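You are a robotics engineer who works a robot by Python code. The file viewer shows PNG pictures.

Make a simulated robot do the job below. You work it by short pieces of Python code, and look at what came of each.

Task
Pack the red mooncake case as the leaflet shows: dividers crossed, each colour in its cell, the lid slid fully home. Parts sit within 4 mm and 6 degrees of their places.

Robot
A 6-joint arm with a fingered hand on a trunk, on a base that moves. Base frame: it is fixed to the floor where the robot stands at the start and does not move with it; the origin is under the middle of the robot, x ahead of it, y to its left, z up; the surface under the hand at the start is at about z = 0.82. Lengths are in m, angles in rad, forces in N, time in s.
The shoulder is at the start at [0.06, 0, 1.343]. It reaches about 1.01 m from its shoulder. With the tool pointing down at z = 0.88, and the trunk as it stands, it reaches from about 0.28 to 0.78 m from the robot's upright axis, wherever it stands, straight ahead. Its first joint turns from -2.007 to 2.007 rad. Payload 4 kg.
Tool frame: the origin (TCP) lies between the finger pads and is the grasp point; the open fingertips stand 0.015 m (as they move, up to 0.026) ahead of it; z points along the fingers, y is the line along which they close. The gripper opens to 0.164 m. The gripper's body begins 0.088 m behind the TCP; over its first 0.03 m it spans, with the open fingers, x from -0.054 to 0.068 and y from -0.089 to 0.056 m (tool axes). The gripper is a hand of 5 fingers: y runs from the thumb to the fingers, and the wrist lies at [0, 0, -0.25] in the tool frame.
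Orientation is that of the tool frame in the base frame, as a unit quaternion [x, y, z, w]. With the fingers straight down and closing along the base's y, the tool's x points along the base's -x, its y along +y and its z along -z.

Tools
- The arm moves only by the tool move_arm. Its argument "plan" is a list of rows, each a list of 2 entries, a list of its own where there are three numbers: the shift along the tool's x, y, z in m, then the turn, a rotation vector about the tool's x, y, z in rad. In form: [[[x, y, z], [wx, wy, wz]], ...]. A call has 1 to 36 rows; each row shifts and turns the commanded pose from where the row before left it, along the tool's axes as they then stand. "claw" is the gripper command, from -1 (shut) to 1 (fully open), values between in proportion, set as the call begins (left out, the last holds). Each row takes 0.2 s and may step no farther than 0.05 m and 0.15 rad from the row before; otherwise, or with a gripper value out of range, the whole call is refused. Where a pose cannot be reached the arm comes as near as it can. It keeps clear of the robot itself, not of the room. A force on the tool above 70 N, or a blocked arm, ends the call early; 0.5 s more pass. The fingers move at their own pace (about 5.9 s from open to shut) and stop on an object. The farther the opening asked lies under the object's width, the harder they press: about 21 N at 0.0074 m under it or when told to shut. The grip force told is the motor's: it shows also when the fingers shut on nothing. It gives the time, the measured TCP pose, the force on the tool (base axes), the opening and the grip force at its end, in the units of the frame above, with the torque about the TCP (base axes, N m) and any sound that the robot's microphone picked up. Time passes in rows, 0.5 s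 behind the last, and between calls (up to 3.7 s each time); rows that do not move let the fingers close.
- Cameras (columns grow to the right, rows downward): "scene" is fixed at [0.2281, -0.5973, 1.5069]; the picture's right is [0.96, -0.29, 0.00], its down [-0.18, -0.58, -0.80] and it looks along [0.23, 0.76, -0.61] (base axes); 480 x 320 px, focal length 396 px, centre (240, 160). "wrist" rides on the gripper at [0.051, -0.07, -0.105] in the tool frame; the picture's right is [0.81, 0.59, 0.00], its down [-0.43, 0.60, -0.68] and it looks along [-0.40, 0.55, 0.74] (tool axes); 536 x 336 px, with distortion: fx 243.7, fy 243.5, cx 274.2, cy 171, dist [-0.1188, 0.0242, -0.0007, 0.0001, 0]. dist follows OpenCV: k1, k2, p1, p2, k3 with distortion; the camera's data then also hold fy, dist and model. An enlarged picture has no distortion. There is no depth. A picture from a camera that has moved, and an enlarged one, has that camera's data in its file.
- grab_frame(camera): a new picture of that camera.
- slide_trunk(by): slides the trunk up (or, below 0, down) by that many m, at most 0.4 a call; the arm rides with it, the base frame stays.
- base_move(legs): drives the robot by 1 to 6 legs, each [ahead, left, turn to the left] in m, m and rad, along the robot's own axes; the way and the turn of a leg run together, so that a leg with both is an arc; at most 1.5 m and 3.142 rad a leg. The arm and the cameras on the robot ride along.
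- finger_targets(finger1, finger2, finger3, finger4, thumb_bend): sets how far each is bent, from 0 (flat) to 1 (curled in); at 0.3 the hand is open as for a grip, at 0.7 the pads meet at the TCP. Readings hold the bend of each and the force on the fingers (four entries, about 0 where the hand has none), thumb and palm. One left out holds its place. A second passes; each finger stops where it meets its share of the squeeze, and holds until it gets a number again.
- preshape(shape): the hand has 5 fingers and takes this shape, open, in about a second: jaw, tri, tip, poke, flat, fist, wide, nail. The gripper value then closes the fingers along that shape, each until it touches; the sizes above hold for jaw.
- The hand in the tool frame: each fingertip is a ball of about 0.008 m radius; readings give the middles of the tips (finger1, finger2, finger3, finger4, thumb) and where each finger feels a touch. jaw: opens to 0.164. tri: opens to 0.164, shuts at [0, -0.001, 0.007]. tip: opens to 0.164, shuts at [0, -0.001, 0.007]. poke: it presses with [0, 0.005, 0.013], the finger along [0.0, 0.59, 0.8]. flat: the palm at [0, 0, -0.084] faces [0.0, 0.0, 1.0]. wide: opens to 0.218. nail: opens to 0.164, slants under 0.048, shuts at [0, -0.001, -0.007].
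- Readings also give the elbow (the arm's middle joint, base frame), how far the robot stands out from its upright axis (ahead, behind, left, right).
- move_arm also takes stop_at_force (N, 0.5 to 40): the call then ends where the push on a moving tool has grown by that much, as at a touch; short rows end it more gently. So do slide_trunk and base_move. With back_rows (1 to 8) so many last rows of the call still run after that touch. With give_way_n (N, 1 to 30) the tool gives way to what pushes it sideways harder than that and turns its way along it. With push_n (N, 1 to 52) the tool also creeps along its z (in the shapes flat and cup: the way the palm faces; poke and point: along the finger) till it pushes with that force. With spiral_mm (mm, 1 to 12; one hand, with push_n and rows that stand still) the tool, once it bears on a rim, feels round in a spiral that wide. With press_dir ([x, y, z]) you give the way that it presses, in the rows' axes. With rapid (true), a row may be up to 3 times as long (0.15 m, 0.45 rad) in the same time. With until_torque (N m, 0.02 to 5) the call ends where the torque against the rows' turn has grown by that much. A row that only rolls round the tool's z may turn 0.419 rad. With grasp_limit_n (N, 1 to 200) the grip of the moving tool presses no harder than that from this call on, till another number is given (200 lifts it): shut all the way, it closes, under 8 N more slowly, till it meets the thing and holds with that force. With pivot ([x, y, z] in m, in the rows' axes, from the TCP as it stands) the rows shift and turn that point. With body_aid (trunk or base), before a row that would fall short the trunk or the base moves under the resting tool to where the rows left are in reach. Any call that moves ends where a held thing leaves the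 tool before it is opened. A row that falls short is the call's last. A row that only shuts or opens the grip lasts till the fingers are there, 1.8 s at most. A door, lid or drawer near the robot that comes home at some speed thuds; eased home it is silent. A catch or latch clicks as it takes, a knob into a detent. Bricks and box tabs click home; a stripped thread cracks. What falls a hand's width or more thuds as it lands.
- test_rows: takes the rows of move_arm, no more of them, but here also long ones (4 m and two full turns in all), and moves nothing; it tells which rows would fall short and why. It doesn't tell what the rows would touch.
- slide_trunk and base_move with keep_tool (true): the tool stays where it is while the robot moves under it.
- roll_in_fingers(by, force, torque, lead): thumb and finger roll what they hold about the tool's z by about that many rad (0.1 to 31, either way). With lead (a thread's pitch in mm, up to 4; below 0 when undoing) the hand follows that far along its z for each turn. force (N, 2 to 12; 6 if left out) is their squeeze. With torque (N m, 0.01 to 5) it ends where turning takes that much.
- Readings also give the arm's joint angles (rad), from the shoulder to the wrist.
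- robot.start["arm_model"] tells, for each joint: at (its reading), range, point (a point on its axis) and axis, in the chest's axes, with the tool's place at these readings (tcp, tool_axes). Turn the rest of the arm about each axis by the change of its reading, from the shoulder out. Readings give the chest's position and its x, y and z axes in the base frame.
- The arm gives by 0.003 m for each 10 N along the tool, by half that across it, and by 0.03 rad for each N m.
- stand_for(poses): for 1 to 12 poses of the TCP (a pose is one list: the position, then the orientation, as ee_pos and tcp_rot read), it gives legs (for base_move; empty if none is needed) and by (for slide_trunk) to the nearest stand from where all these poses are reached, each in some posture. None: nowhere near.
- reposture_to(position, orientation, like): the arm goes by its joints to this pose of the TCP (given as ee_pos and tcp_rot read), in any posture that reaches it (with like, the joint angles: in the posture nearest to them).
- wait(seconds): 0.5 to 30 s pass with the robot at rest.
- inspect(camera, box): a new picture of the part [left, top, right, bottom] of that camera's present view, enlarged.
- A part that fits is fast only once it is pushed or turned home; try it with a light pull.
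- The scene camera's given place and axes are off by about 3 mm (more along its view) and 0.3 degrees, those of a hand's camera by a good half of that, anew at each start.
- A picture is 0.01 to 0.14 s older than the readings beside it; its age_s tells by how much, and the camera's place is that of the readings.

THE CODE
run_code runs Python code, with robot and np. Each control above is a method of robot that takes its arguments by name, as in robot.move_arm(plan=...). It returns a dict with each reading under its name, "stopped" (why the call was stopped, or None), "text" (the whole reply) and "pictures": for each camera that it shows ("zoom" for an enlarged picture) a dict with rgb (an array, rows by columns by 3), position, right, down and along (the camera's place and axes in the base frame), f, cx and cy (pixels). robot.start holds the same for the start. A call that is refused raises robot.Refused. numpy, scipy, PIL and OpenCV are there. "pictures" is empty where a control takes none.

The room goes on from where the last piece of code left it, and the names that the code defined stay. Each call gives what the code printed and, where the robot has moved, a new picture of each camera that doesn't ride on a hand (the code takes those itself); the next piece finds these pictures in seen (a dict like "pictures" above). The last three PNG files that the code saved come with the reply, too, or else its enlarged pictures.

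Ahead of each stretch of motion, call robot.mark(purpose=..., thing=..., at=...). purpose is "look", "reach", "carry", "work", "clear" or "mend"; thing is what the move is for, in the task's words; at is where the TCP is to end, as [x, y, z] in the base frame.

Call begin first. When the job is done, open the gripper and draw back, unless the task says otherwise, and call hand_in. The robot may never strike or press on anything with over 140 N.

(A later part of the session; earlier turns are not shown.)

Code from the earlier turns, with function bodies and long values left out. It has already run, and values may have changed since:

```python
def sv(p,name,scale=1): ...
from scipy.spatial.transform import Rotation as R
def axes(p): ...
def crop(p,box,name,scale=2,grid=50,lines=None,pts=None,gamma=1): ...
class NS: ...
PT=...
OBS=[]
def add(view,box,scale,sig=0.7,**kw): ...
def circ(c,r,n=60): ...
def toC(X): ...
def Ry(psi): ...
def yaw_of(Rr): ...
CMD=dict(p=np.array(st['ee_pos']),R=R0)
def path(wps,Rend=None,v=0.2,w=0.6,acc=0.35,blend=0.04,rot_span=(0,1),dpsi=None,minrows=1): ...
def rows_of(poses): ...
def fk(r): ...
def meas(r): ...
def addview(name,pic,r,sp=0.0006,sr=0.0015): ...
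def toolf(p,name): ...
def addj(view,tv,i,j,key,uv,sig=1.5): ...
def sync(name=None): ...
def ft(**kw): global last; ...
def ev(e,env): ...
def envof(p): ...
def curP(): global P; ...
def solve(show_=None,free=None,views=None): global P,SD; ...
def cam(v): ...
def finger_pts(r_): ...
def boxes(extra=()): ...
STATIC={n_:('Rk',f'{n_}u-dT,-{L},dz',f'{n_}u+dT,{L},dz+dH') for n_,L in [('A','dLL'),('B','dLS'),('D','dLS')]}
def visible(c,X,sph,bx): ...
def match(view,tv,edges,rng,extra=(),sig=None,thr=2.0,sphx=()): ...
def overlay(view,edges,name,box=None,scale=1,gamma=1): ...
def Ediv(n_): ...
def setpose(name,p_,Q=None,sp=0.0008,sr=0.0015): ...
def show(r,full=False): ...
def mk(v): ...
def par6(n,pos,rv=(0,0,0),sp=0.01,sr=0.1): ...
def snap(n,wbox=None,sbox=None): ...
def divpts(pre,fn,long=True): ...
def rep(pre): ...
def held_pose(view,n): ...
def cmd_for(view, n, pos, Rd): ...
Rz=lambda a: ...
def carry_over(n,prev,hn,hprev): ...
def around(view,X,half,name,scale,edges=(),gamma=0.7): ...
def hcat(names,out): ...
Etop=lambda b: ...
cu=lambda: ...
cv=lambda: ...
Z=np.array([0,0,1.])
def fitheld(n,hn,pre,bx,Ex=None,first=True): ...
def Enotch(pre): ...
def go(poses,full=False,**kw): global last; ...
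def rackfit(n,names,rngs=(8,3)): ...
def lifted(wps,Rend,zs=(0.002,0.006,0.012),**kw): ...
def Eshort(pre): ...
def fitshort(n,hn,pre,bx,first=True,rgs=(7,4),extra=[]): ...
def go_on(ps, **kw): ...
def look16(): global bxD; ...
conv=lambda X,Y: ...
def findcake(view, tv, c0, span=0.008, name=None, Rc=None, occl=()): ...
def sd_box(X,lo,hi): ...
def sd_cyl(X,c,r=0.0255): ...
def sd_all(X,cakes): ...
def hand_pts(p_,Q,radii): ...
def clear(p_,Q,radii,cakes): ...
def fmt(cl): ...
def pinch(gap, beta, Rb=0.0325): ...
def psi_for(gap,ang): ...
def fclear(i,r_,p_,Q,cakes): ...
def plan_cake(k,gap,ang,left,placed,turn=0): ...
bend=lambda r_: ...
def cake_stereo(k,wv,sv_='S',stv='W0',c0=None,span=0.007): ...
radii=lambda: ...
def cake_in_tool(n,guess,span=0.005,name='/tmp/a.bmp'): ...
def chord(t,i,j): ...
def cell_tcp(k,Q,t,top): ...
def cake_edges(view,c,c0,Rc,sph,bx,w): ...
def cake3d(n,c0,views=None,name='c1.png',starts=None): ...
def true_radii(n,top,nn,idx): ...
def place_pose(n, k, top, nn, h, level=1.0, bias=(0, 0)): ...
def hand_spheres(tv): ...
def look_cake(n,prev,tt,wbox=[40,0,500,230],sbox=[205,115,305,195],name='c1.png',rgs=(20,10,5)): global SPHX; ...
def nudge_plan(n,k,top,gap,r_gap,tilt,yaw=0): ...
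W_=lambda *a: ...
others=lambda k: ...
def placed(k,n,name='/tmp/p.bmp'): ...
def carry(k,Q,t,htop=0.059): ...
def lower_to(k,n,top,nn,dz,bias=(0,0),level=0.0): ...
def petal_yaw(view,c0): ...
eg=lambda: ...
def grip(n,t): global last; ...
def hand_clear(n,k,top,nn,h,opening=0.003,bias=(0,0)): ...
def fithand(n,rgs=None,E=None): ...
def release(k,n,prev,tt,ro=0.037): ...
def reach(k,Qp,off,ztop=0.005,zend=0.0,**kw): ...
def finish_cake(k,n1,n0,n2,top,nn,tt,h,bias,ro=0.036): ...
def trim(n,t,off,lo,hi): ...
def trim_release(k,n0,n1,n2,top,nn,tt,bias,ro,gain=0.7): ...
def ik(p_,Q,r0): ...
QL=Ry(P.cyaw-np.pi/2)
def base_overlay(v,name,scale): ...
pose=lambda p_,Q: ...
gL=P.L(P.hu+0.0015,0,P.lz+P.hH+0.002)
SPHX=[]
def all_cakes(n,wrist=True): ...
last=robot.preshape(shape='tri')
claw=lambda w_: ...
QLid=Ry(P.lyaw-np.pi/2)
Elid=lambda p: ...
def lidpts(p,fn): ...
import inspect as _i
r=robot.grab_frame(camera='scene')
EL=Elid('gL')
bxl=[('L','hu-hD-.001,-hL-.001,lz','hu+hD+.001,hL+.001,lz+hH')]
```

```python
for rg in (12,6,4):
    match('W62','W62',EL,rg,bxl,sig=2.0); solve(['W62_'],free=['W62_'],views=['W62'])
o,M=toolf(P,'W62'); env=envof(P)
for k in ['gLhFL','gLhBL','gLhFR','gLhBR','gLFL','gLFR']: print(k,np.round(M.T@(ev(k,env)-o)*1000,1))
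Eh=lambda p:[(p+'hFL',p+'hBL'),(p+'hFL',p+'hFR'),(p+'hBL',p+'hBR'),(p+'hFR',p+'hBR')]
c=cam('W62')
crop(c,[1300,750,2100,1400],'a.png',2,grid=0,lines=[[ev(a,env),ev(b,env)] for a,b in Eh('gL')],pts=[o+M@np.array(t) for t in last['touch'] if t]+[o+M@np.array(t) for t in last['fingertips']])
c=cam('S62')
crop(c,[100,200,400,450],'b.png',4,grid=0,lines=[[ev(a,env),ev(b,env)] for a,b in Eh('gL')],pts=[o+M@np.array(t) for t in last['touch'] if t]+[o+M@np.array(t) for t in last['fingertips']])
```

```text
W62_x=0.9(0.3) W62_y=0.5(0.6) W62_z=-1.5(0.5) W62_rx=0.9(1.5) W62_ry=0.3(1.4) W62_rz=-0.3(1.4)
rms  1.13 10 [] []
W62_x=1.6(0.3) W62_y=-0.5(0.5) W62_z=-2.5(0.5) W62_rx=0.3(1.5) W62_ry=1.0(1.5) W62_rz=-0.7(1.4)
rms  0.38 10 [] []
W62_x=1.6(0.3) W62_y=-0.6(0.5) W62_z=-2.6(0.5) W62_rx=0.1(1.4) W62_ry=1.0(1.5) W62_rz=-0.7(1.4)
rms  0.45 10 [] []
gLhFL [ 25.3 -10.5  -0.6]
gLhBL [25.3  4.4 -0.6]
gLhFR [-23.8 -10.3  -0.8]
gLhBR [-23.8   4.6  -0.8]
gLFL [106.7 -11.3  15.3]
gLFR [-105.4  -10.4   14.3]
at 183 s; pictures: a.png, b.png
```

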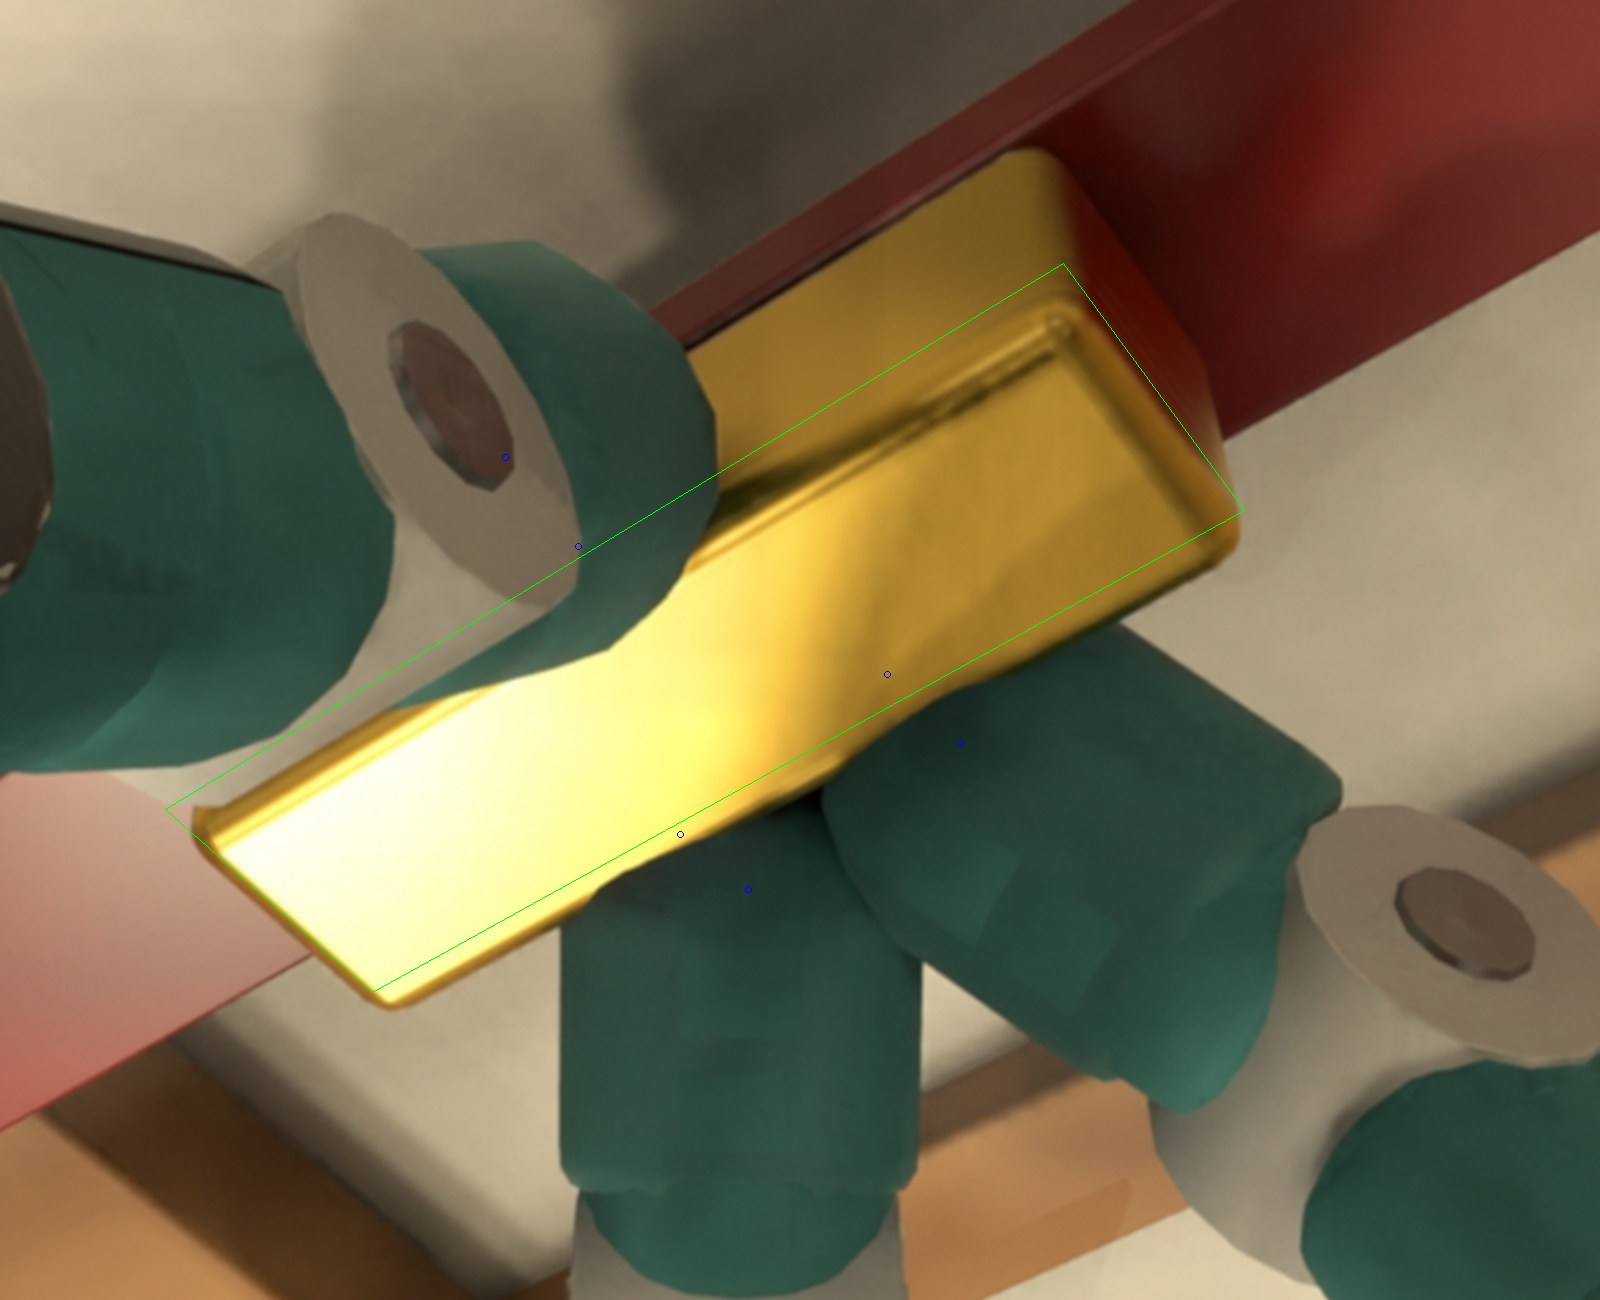

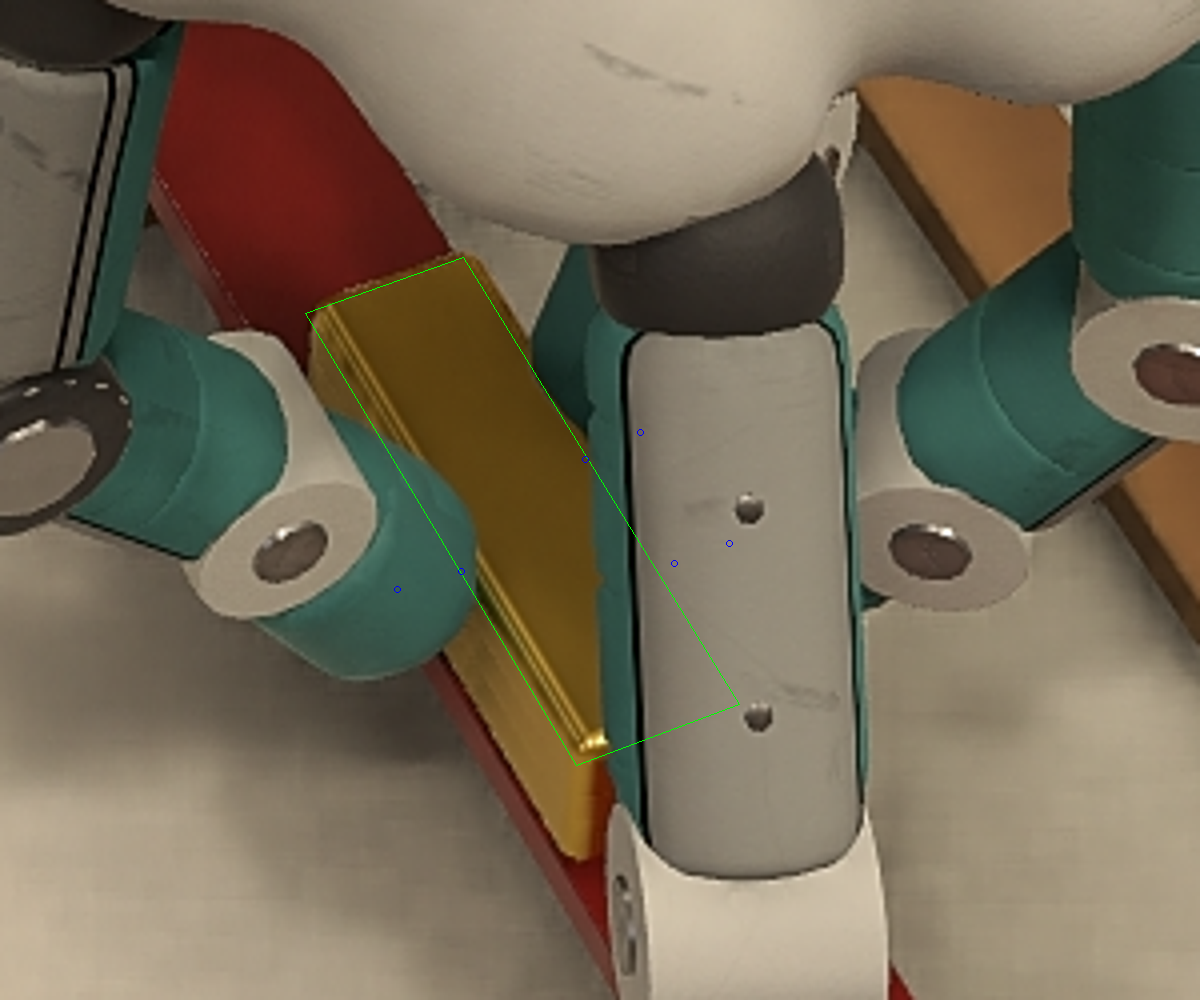

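```python
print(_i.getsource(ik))
tl=R.from_rotvec(-cv()*0.06)
for nm,p_ in [('pre',P.C(-0.225,0,0.062)),('home',P.C(-0.068,0,0.062)),('mid',P.C(-0.225,-0.2,0.08))]:
    for t_ in (0,0.06,0.2):
        print(nm,t_,np.round(p_,3),ik(p_,R.from_rotvec(-cv()*t_)*QL))
print((tl*QL).apply([0,0,1]))
```

```text
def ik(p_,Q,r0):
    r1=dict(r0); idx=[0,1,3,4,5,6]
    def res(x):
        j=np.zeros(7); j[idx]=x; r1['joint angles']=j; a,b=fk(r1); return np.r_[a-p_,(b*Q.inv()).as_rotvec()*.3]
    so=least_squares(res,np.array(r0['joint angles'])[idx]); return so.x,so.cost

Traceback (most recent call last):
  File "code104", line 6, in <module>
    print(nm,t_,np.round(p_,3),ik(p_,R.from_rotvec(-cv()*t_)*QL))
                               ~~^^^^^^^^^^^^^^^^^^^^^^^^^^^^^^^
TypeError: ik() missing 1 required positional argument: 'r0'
at 183 s; pictures: none, as the robot has not moved
```

```python
for nm,p_ in [('pre',P.C(-0.225,0,0.062)),('home',P.C(-0.068,0,0.062)),('mid',P.C(-0.225,-0.2,0.08))]:
    for t_ in (0,0.06,0.2):
        print(nm,t_,np.round(p_,3),ik(p_,R.from_rotvec(-cv()*t_)*QL,last))
print((tl*QL).apply([0,0,1]))
print([ (j['range']) for j in robot.start['arm_model']['joints']] if 'joints' in robot.start['arm_model'] else robot.start['arm_model'])
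```

```text
pre 0 [0.26  0.197 0.884] (array([-0.4505,  0.9503,  1.938 , -0.0031,  0.2525,  0.3374]), np.float64(1.9378879154186618e-17))
pre 0.06 [0.26  0.197 0.884] (array([-0.4618,  0.9382,  1.9813, -0.128 ,  0.166 ,  0.4714]), np.float64(2.5171585109571664e-22))
pre 0.2 [0.26  0.197 0.884] (array([-0.4912,  0.9249,  2.0717,  1.0499, -0.0848, -0.6801]), np.float64(1.0472507964068241e-26))
home 0 [0.416 0.217 0.884] (array([-0.3644,  1.1632,  1.38  , -0.0012,  0.5975,  0.2494]), np.float64(2.8197110606678286e-26))
home 0.06 [0.416 0.217 0.884] (array([-0.3707,  1.1369,  1.4431, -0.0328,  0.5028,  0.2829]), np.float64(1.2208453643140825e-20))
home 0.2 [0.416 0.217 0.884] (array([-0.3865,  1.0913,  1.5731, -0.1903,  0.2883,  0.4479]), np.float64(2.2854366921026715e-16))
mid 0 [ 0.284 -0.001  0.902] (array([ 0.0077,  0.8805,  2.0307, -0.0014,  0.2293, -0.1224]), np.float64(3.828622805710861e-17))
mid 0.06 [ 0.284 -0.001  0.902] (array([ 0.0122,  0.8684,  2.0751,  0.0538,  0.1376, -0.1813]), np.float64(2.449857194189346e-27))
mid 0.2 [ 0.284 -0.001  0.902] (array([ 0.024 ,  0.8558,  2.1687, -0.3229, -0.0866,  0.1844]), np.float64(8.142424864037505e-18))
[ 0.0595  0.0073 -0.9982]
{'at': [0.26546, 0.2714, 0.0, 2.07415, -0.00017, 0.79604, -1.83626], 'range': [[-1.95477, 1.95477], [-0.31416, 2.70526], [0.0, 0.0], [0.03491, 2.56563], [-2.86234, 2.86234], [-1.41372, 1.41372], [-3.00197, 3.00197]], 'point': [[0.0586, -0.0006, -0.0996], [0.0585, -0.0006, 0.0004], [0.0857, -0.0081, 0.1024], [0.1856, -0.0354, 0.3299], [0.3011, -0.0668, 0.2674], [0.4909, -0.1183, 0.0753], [0.491, -0.1182, 0.0053]], 'axis': [[0.0011, 0.0005, -1.0], [0.2624, 0.965, 0.0007], [0.0, 0.0, 0.0], [0.2624, 0.965, 0.0007], [0.6903, -0.1872, -0.6989], [0.2623, 0.965, 0.0006], [0.0011, 0.0004, -1.0]], 'slides':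 [False, False, False, False, False, False, False], 'tcp': [0.4912, -0.1182, -0.1747], 'tool_axes': [[-1.0, -0.0001, -0.0011], [-0.0001, 1.0, 0.0004], [0.0011, 0.0004, -1.0]]}
at 183 s; pictures: none, as the robot has not moved
```

```python
lv=np.array([-np.sin(P.lyaw),np.cos(P.lyaw),0])
gL2=gL-0.004*Z
robot.mark(purpose='reach',thing='lid',at=gL2.tolist())
Q2=R.from_rotvec(-lv*0.05)*QLid
go([(CMD['p'],CMD['R'])]*3+path([gL2],Q2,v=0.02,w=0.15,minrows=3),claw=claw(0.030))
go([(CMD['p'],CMD['R'])]*2,claw=-1)
print(last['fingertips'])
snap('63',[40,0,500,300],[240,215,380,310])
overlay('W63',EL,'a.png',scale=0.55); overlay('S63',EL, 'b.png')
```

```text
t 184.7 stop None pos [0.44, -0.142, 0.8535] err [-0.1  0.8 -0.5] rot err [ 1.4  3.3 -4.8] F [-1.3, 0.2, -0.4] T [-0.01, -0.01, 0.02] gap 0.0303 grip 0.2
  bend [0.24, 0.67, 0.67, 0.24, 0.63] ff [0.1, 0.0, 0.0, 0.0, 0.4, 0.1] r,z [(96.0, 3.3), (17.7, 3.8), (17.1, 2.4), (97.3, 2.6), (17.1, 2.8)] {'touch': [None, None, None, None, [-0.0003, -0.0094, 0.0031]]}
t 186.8 stop None pos [0.4393, -0.1406, 0.8531] err [-0.8  2.2 -0.9] rot err [ 1.8 -2.3 -4.8] F [0.46, 0.14, 1.27] T [0.01, -0.15, -0.03] gap 0.0205 grip 20.7
  bend [0.21, 0.69, 0.69, 0.18, 0.63] ff [0.1, 11.7, 11.7, 0.1, 16.9, 0.1] r,z [(100.9, 3.1), (11.1, 4.2), (11.2, 5.8), (103.0, 1.2), (20.0, 5.0)] {'touch': [None, [0.006, 0.0064, 0.0115], [-0.0056, 0.0059, 0.0122], None, [-0.0007, -0.0153, 0.0049]]}
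[[0.096, -0.0309, 0.0031], [0.0062, 0.0092, 0.0042], [-0.0065, 0.0091, 0.0058], [-0.0979, -0.032, 0.0012], [0.0, -0.02, 0.005]]
at 187 s; pictures: scene, a.png, b.png
```

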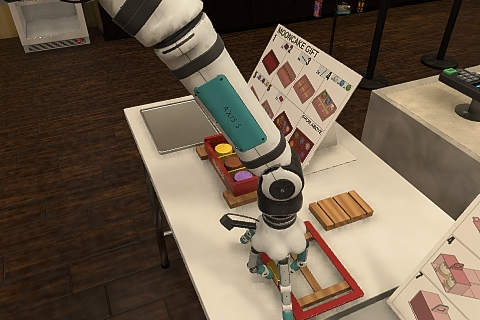

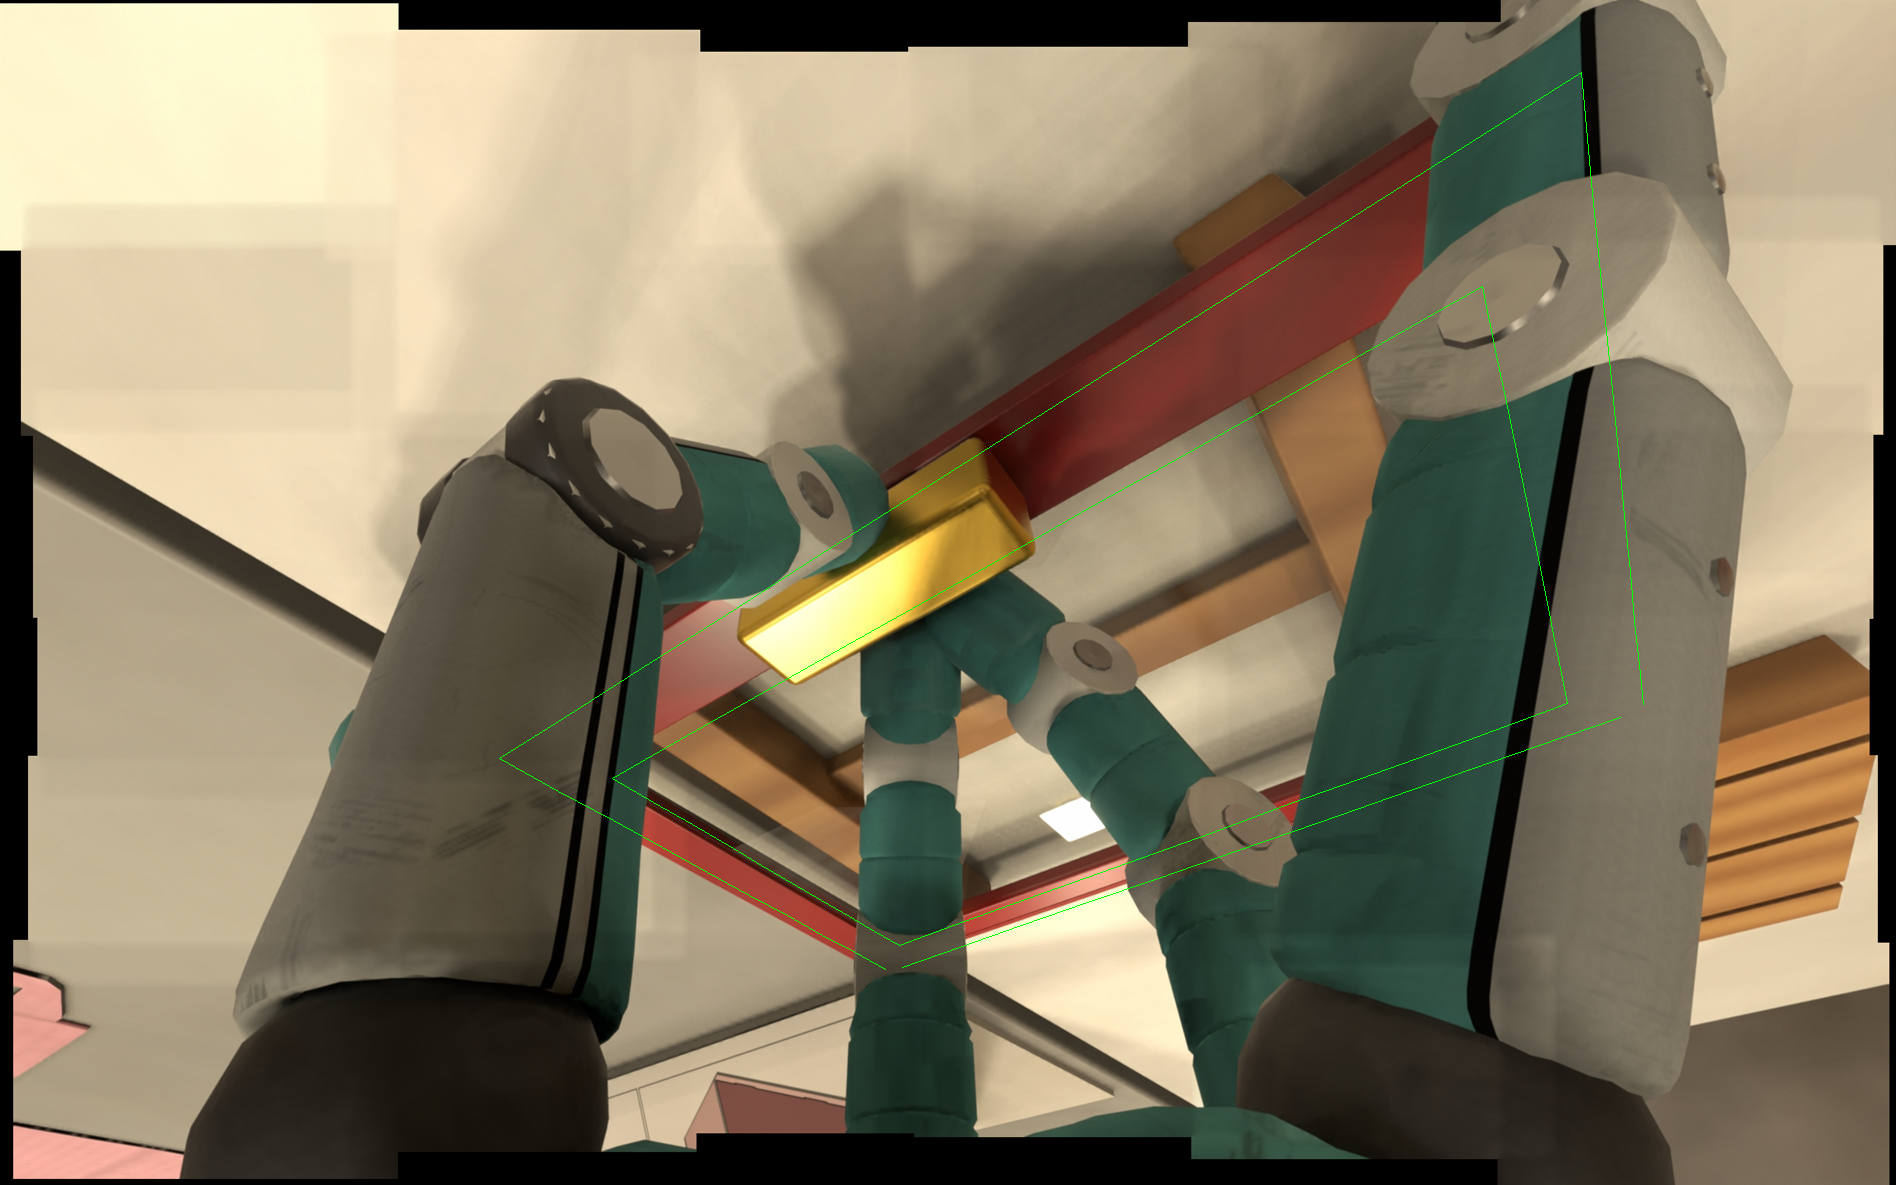

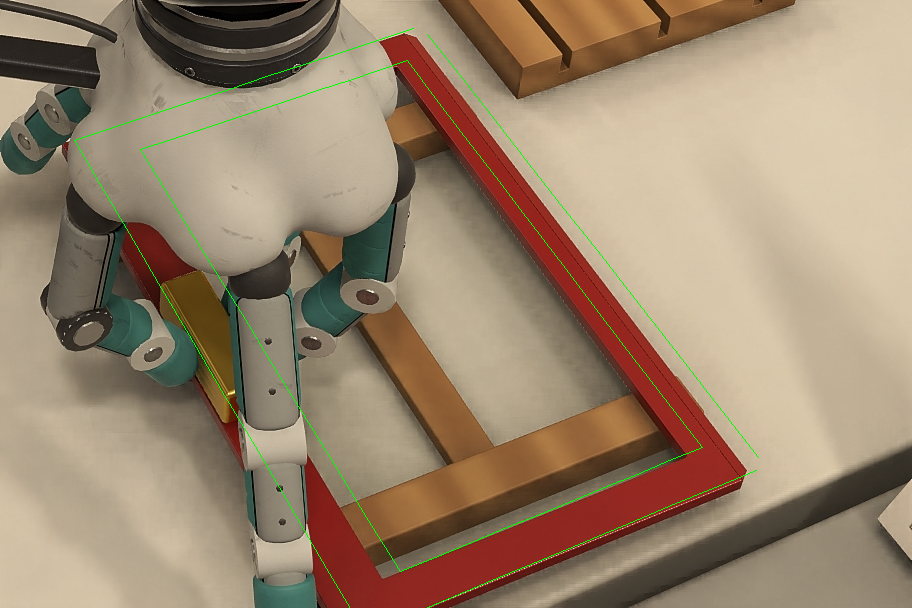

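```python
pre=P.C(-0.230,0,0.062)
robot.mark(purpose='carry',thing='lid',at=pre.tolist())
go(lifted([gL2+0.04*Z-0.005*cu()],CMD['R'],v=0.06))
print(last['fingertips'])
snap('64',[40,0,500,300],[235,200,385,318])
par6('hL',[0,0.057,0.009],[0,0,0]); curP()
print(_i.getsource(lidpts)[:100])
bx64=lidpts('h64','H("W64","hL"')
overlay('W64',Elid('h64'),'a.png',scale=0.55); overlay('S64',Elid('h64'), 'b.png')
```

```text
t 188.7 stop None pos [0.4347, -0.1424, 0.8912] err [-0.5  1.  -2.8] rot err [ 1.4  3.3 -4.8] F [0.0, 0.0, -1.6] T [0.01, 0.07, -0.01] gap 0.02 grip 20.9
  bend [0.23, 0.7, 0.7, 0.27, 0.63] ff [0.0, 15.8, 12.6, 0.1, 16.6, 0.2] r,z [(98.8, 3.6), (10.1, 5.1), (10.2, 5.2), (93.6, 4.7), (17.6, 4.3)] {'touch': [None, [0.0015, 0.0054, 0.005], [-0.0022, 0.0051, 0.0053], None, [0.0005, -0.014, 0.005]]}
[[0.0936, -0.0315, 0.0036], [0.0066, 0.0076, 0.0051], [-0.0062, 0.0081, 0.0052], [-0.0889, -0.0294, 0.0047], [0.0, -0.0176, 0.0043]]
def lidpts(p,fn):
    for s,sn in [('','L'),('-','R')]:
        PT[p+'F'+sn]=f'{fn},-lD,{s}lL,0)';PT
at 189 s; pictures: scene, a.png, b.png
```

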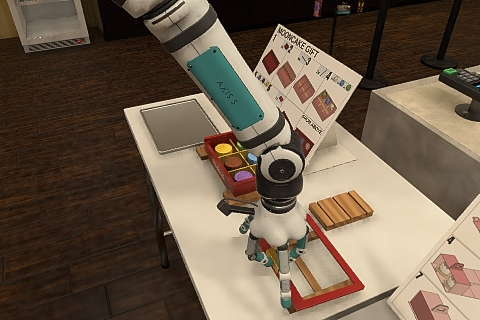

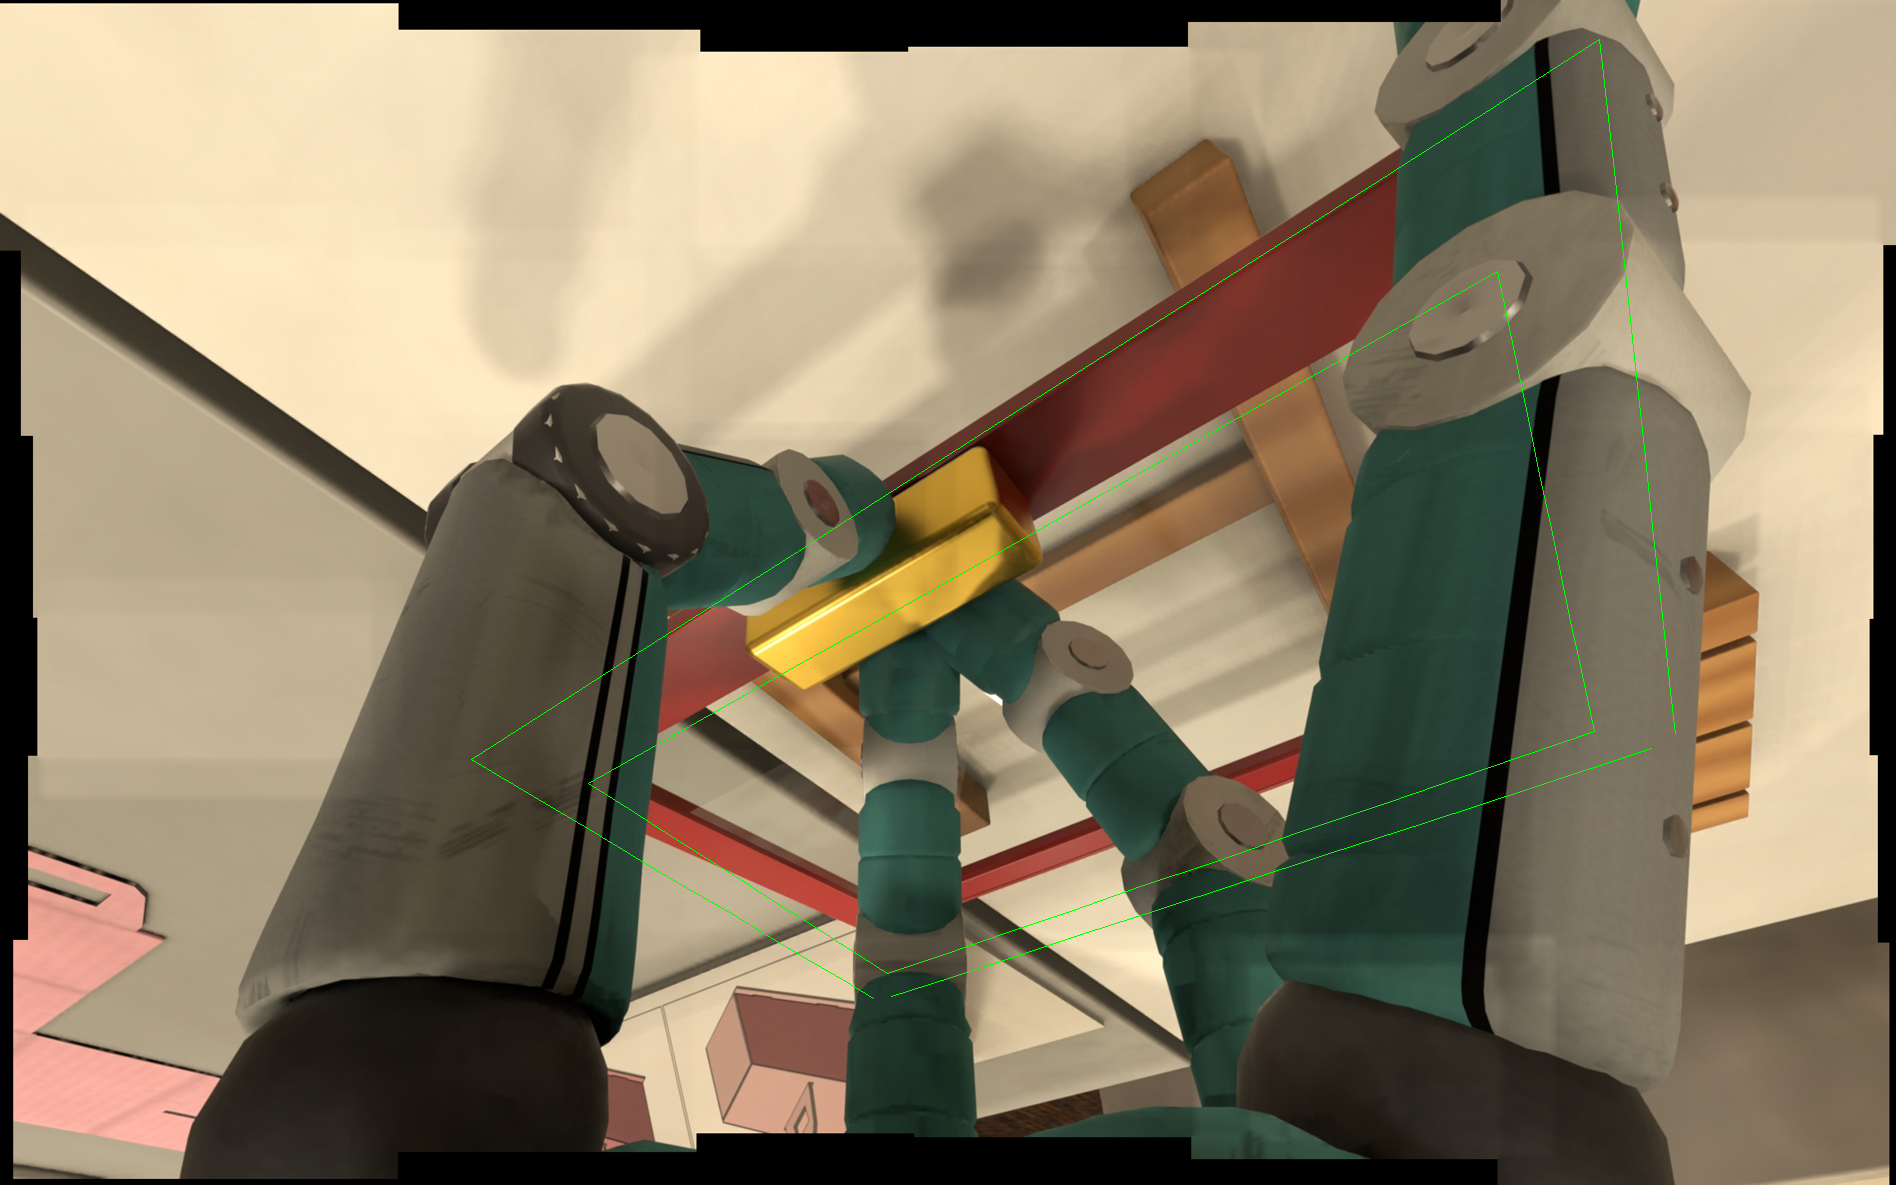

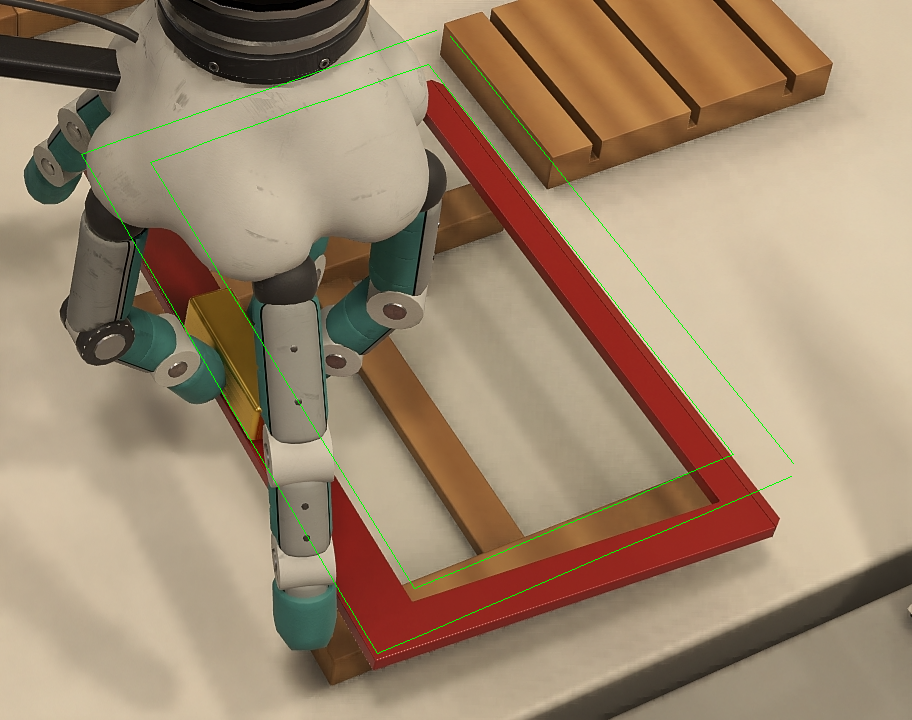

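```python
def fitlid(n,hn,rgs=(10,6,4),free=(),views=()):
    bx=lidpts('h'+n,'H("W%s","%s"'%(n,hn)); E=Elid('h'+n)
    for rg in rgs:
        match('W'+n,'W'+n,E,rg,bx,sig=1.5); match('S'+n,'W'+n,E,max(3,rg*.6),bx)
        solve([hn+'_','W'+n+'_'] if rg==rgs[-1] else False,free=[hn+'_','W'+n+'_']+list(free),views=['W'+n,'S'+n]+list(views))
    lidrep(n,hn)
def lidrep(n,hn):
    o,Q=held_pose('W'+n,hn); env=envof(P)
    print('lid rot in case frame (mrad)',np.round((Rz(P.cyaw).inv()*Q).as_rotvec()*1000,1))
    for k in ['nL','nR','BL','BR','BLb','BRb','FL','FR']: print(k,np.round(np.array(toC(ev('h'+n+k,env)))*1000,1),end=' ')
    print()
par6('hL',[0,0.057,0.019],[-0.15,0,0],sp=0.01,sr=0.2); curP()
for k,uv in dict(FR=(377,657),BR=(775,527),wFR=(413,601),wBR=(719,501),nL=(441,82)).items(): OBS.append(('S64','h64'+k,np.array(uv,float),1.5))
add('W64',[0,0,3449,2155],0.55,sig=6,h64hBL=(1043,560),h64hBR=(805,690),h64hFR=(747,650),h64hFL=(995,503))
solve(['hL_'],free=['hL_','W64_'],views=['W64','S64'])
fitlid('64','hL')
overlay('W64',Elid('h64')+Eh('h64'),'a.png',scale=0.55); overlay('S64',Elid('h64')+Eh('h64'), 'b.png',scale=1.5)
```

```text
hL_x=-0.6(0.5) hL_y=56.4(0.6) hL_z=21.8(0.8) hL_rx=161.1(5.7) hL_ry=10.5(5.0) hL_rz=-1.6(2.8)
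rms 0.48  0 [] []
W64_x=-1.6(0.4) W64_y=-0.2(0.7) W64_z=0.6(0.7) W64_rx=0.4(1.4) W64_ry=-0.1(1.4) W64_rz=-0.6(1.3) hL_x=-1.0(0.4) hL_y=57.0(0.4) hL_z=21.5(0.5) hL_rx=153.0(2.5) hL_ry=3.6(2.8) hL_rz=0.5(1.9)
rms 0.69 0.84 20 [] []
lid rot in case frame (mrad) [  6.4 105.6 -18.1]
nL [  41.1 -261.1   45.3] nR [  37.3 -465.2   44.2] BL [  37.3 -257.    46.7] BR [  33.4 -469.1   45.6] BLb [  36.8 -257.    42. ] BRb [  32.9 -469.1   40.9] FL [-105.8 -254.4   61.9] FR [-109.7 -466.6   60.7]
at 189 s; pictures: a.png, b.png
```

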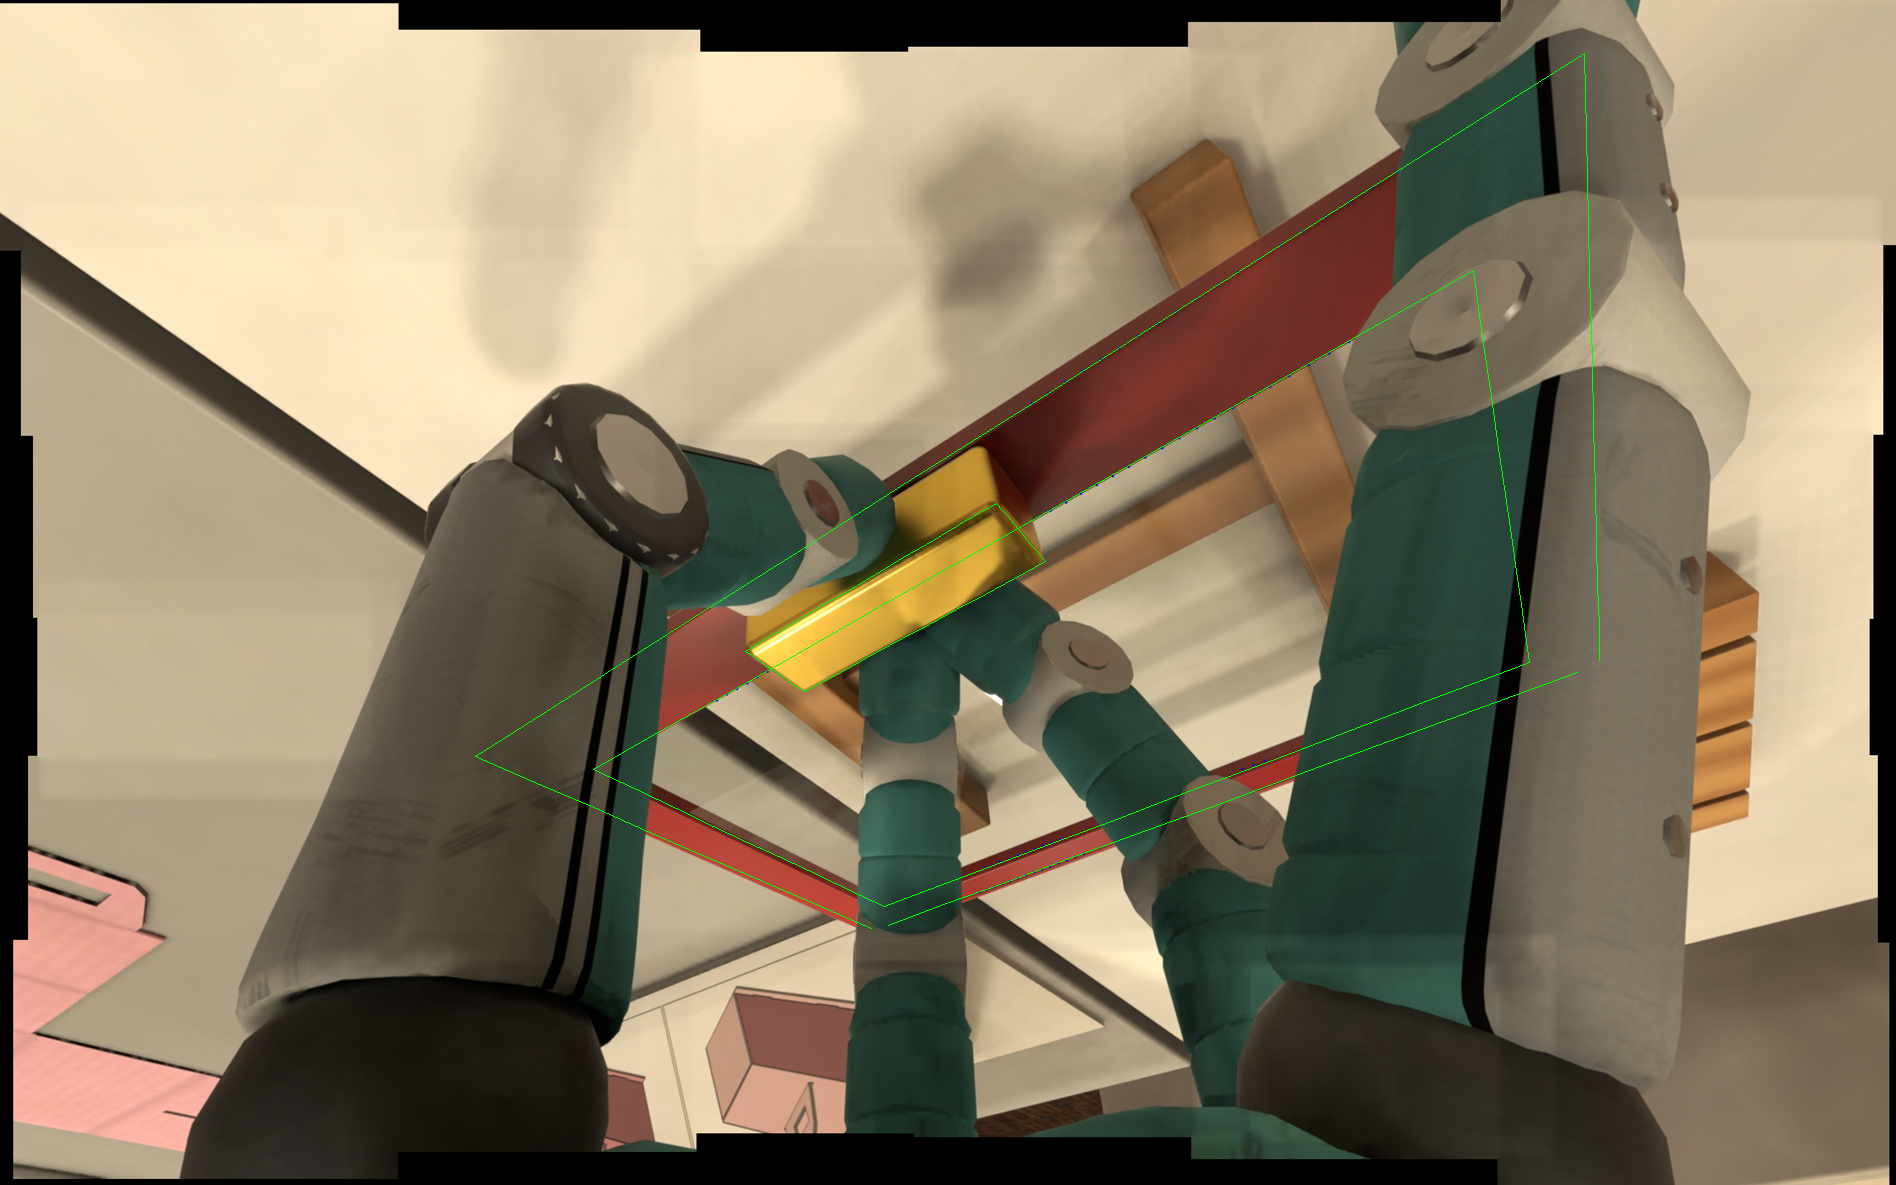

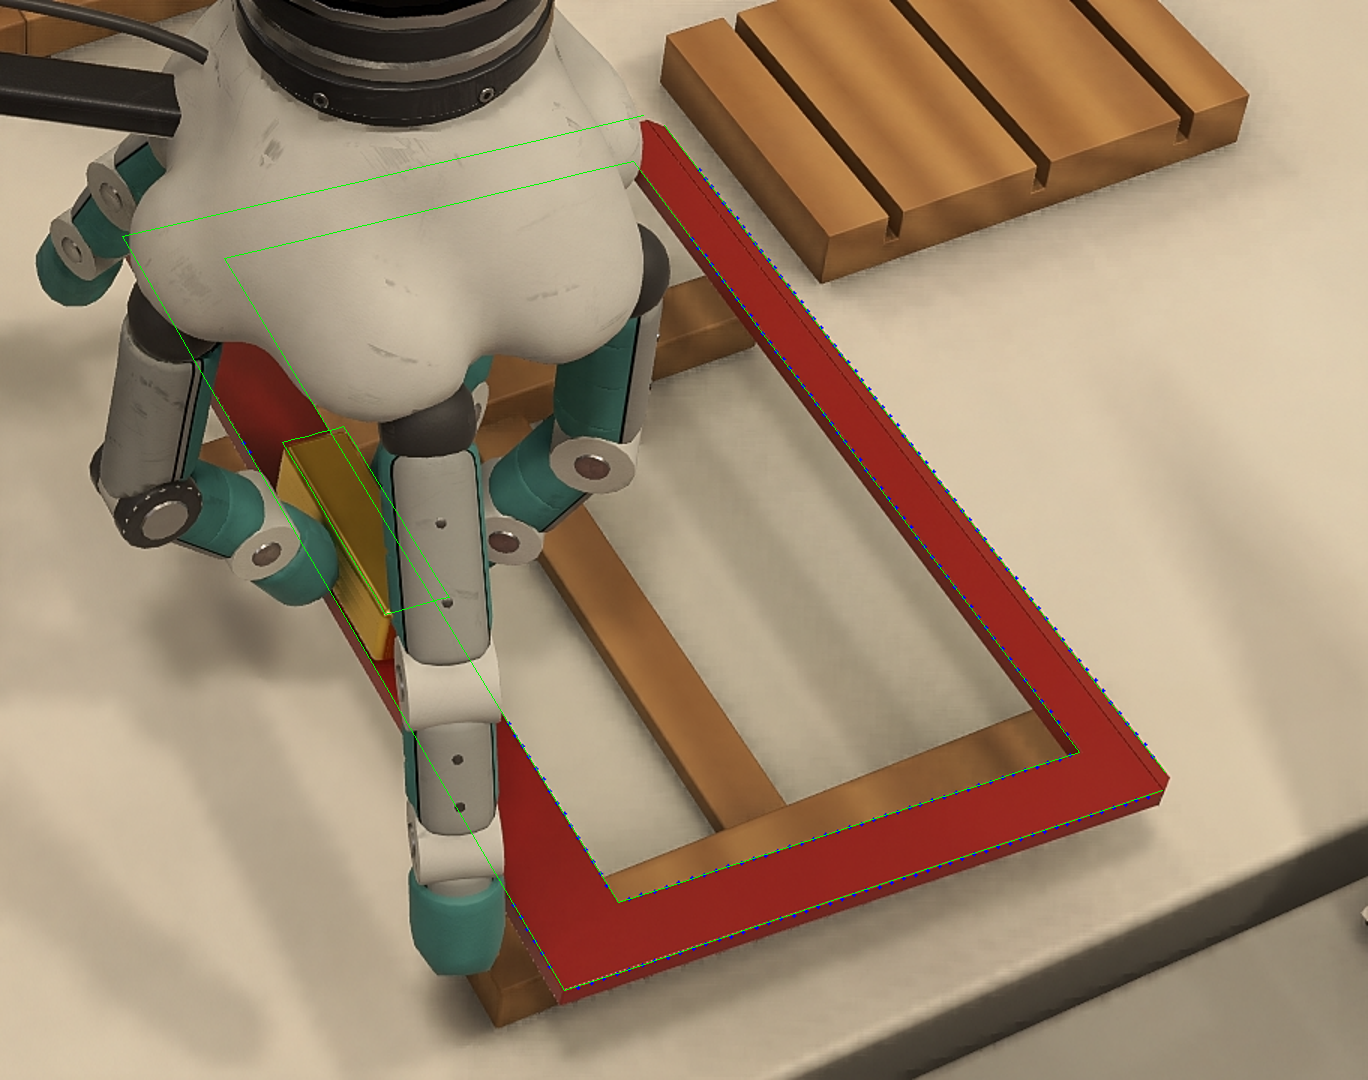

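```python
for db,dz in [(0,0),(-0.08,0),(-0.11,0),(-0.13,0),(0,-0.12),(0,-0.2),(-0.08,-0.1)]:
    r1=dict(last); r1['chest position']=(np.array(last['chest position'])+[db,0,dz]).tolist()
    print(db,dz)
    for nm,p_ in [('pre',P.C(-0.225,0,0.060)),('home',P.C(-0.064,0,0.060))]:
        for t_ in ((0.155,0.21) if nm=='pre' else (0.05,0.155)):
            x,c_=ik(p_,R.from_rotvec(-cv()*t_)*QL,r1); print('   ',nm,t_,np.round(x,2),round(c_,8))
```

```text
0 0
    pre 0.155 [-0.48  0.93  2.04  1.95 -0.06 -1.59] 0.0
    pre 0.21 [-0.49  0.93  2.07  0.92 -0.1  -0.54] 0.0
    home 0.05 [-0.37  1.15  1.41 -0.03  0.53  0.27] 0.0
    home 0.155 [-0.38  1.11  1.51 -0.12  0.36  0.37] 0.0
-0.08 0
    pre 0.155 [-0.4   1.    1.81 -0.25  0.18  0.53] 0.0
    pre 0.21 [-0.41  0.99  1.85 -0.59  0.11  0.87] 0.0
    home 0.05 [-0.32  1.33  1.02 -0.02  0.74  0.22] 0.0
    home 0.155 [-0.33  1.27  1.17 -0.06  0.56  0.27] 0.0
-0.11 0
    pre 0.155 [-0.38  1.04  1.72  2.97 -0.24 -2.71] 0.0
    pre 0.21 [-0.39  1.03  1.76 -0.36  0.16  0.62] 0.0
    home 0.05 [-0.31  1.43  0.82 -0.01  0.85  0.2 ] 0.0
    home 0.155 [-0.32  1.34  1.   -0.05  0.65  0.24] 0.0
-0.13 0
    pre 0.155 [-0.37  1.06  1.65 -0.14  0.28  0.38] 0.0
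    pre 0.21 [-0.37  1.05  1.69 -0.27  0.2   0.52] 0.0
    home 0.05 [-0.3   1.52  0.63 -0.01  0.94  0.19] 0.0
    home 0.155 [-0.31  1.41  0.87 -0.05  0.72  0.22] 0.0
0 -0.12
    pre 0.155 [-0.48  0.6   2.18 -0.25  0.23  0.6 ] 0.0
    pre 0.21 [-0.49  0.59  2.21 -0.49  0.16  0.86] 0.0
    home 0.05 [-0.37  0.89  1.54 -0.02  0.66  0.27] 0.0
    home 0.155 [-0.38  0.85  1.65 -0.09  0.5   0.33] 0.0
0 -0.2
    pre 0.155 [-0.48  0.39  2.21 -0.14  0.4   0.49] 0.0
    pre 0.21 [-0.49  0.37  2.25 -0.24  0.34  0.59] 0.0
    home 0.05 [-0.37  0.74  1.57 -0.02  0.78  0.27] 0.0
    home 0.155 [-0.38  0.69  1.68 -0.07  0.63  0.32] 0.0
-0.08 -0.1
    pre 0.155 [-0.4   0.75  1.93 -0.14  0.32  0.42] 0.0
    pre 0.21 [-0.41  0.74  1.97  2.88 -0.24 -2.6 ] 0.0
    home 0.05 [-0.32  1.11  1.17 -0.02  0.82  0.22] 0.0
    home 0.155 [-0.33  1.05  1.3  -0.06  0.64  0.26] 0.0
at 189 s; pictures: none, as the robot has not moved
```

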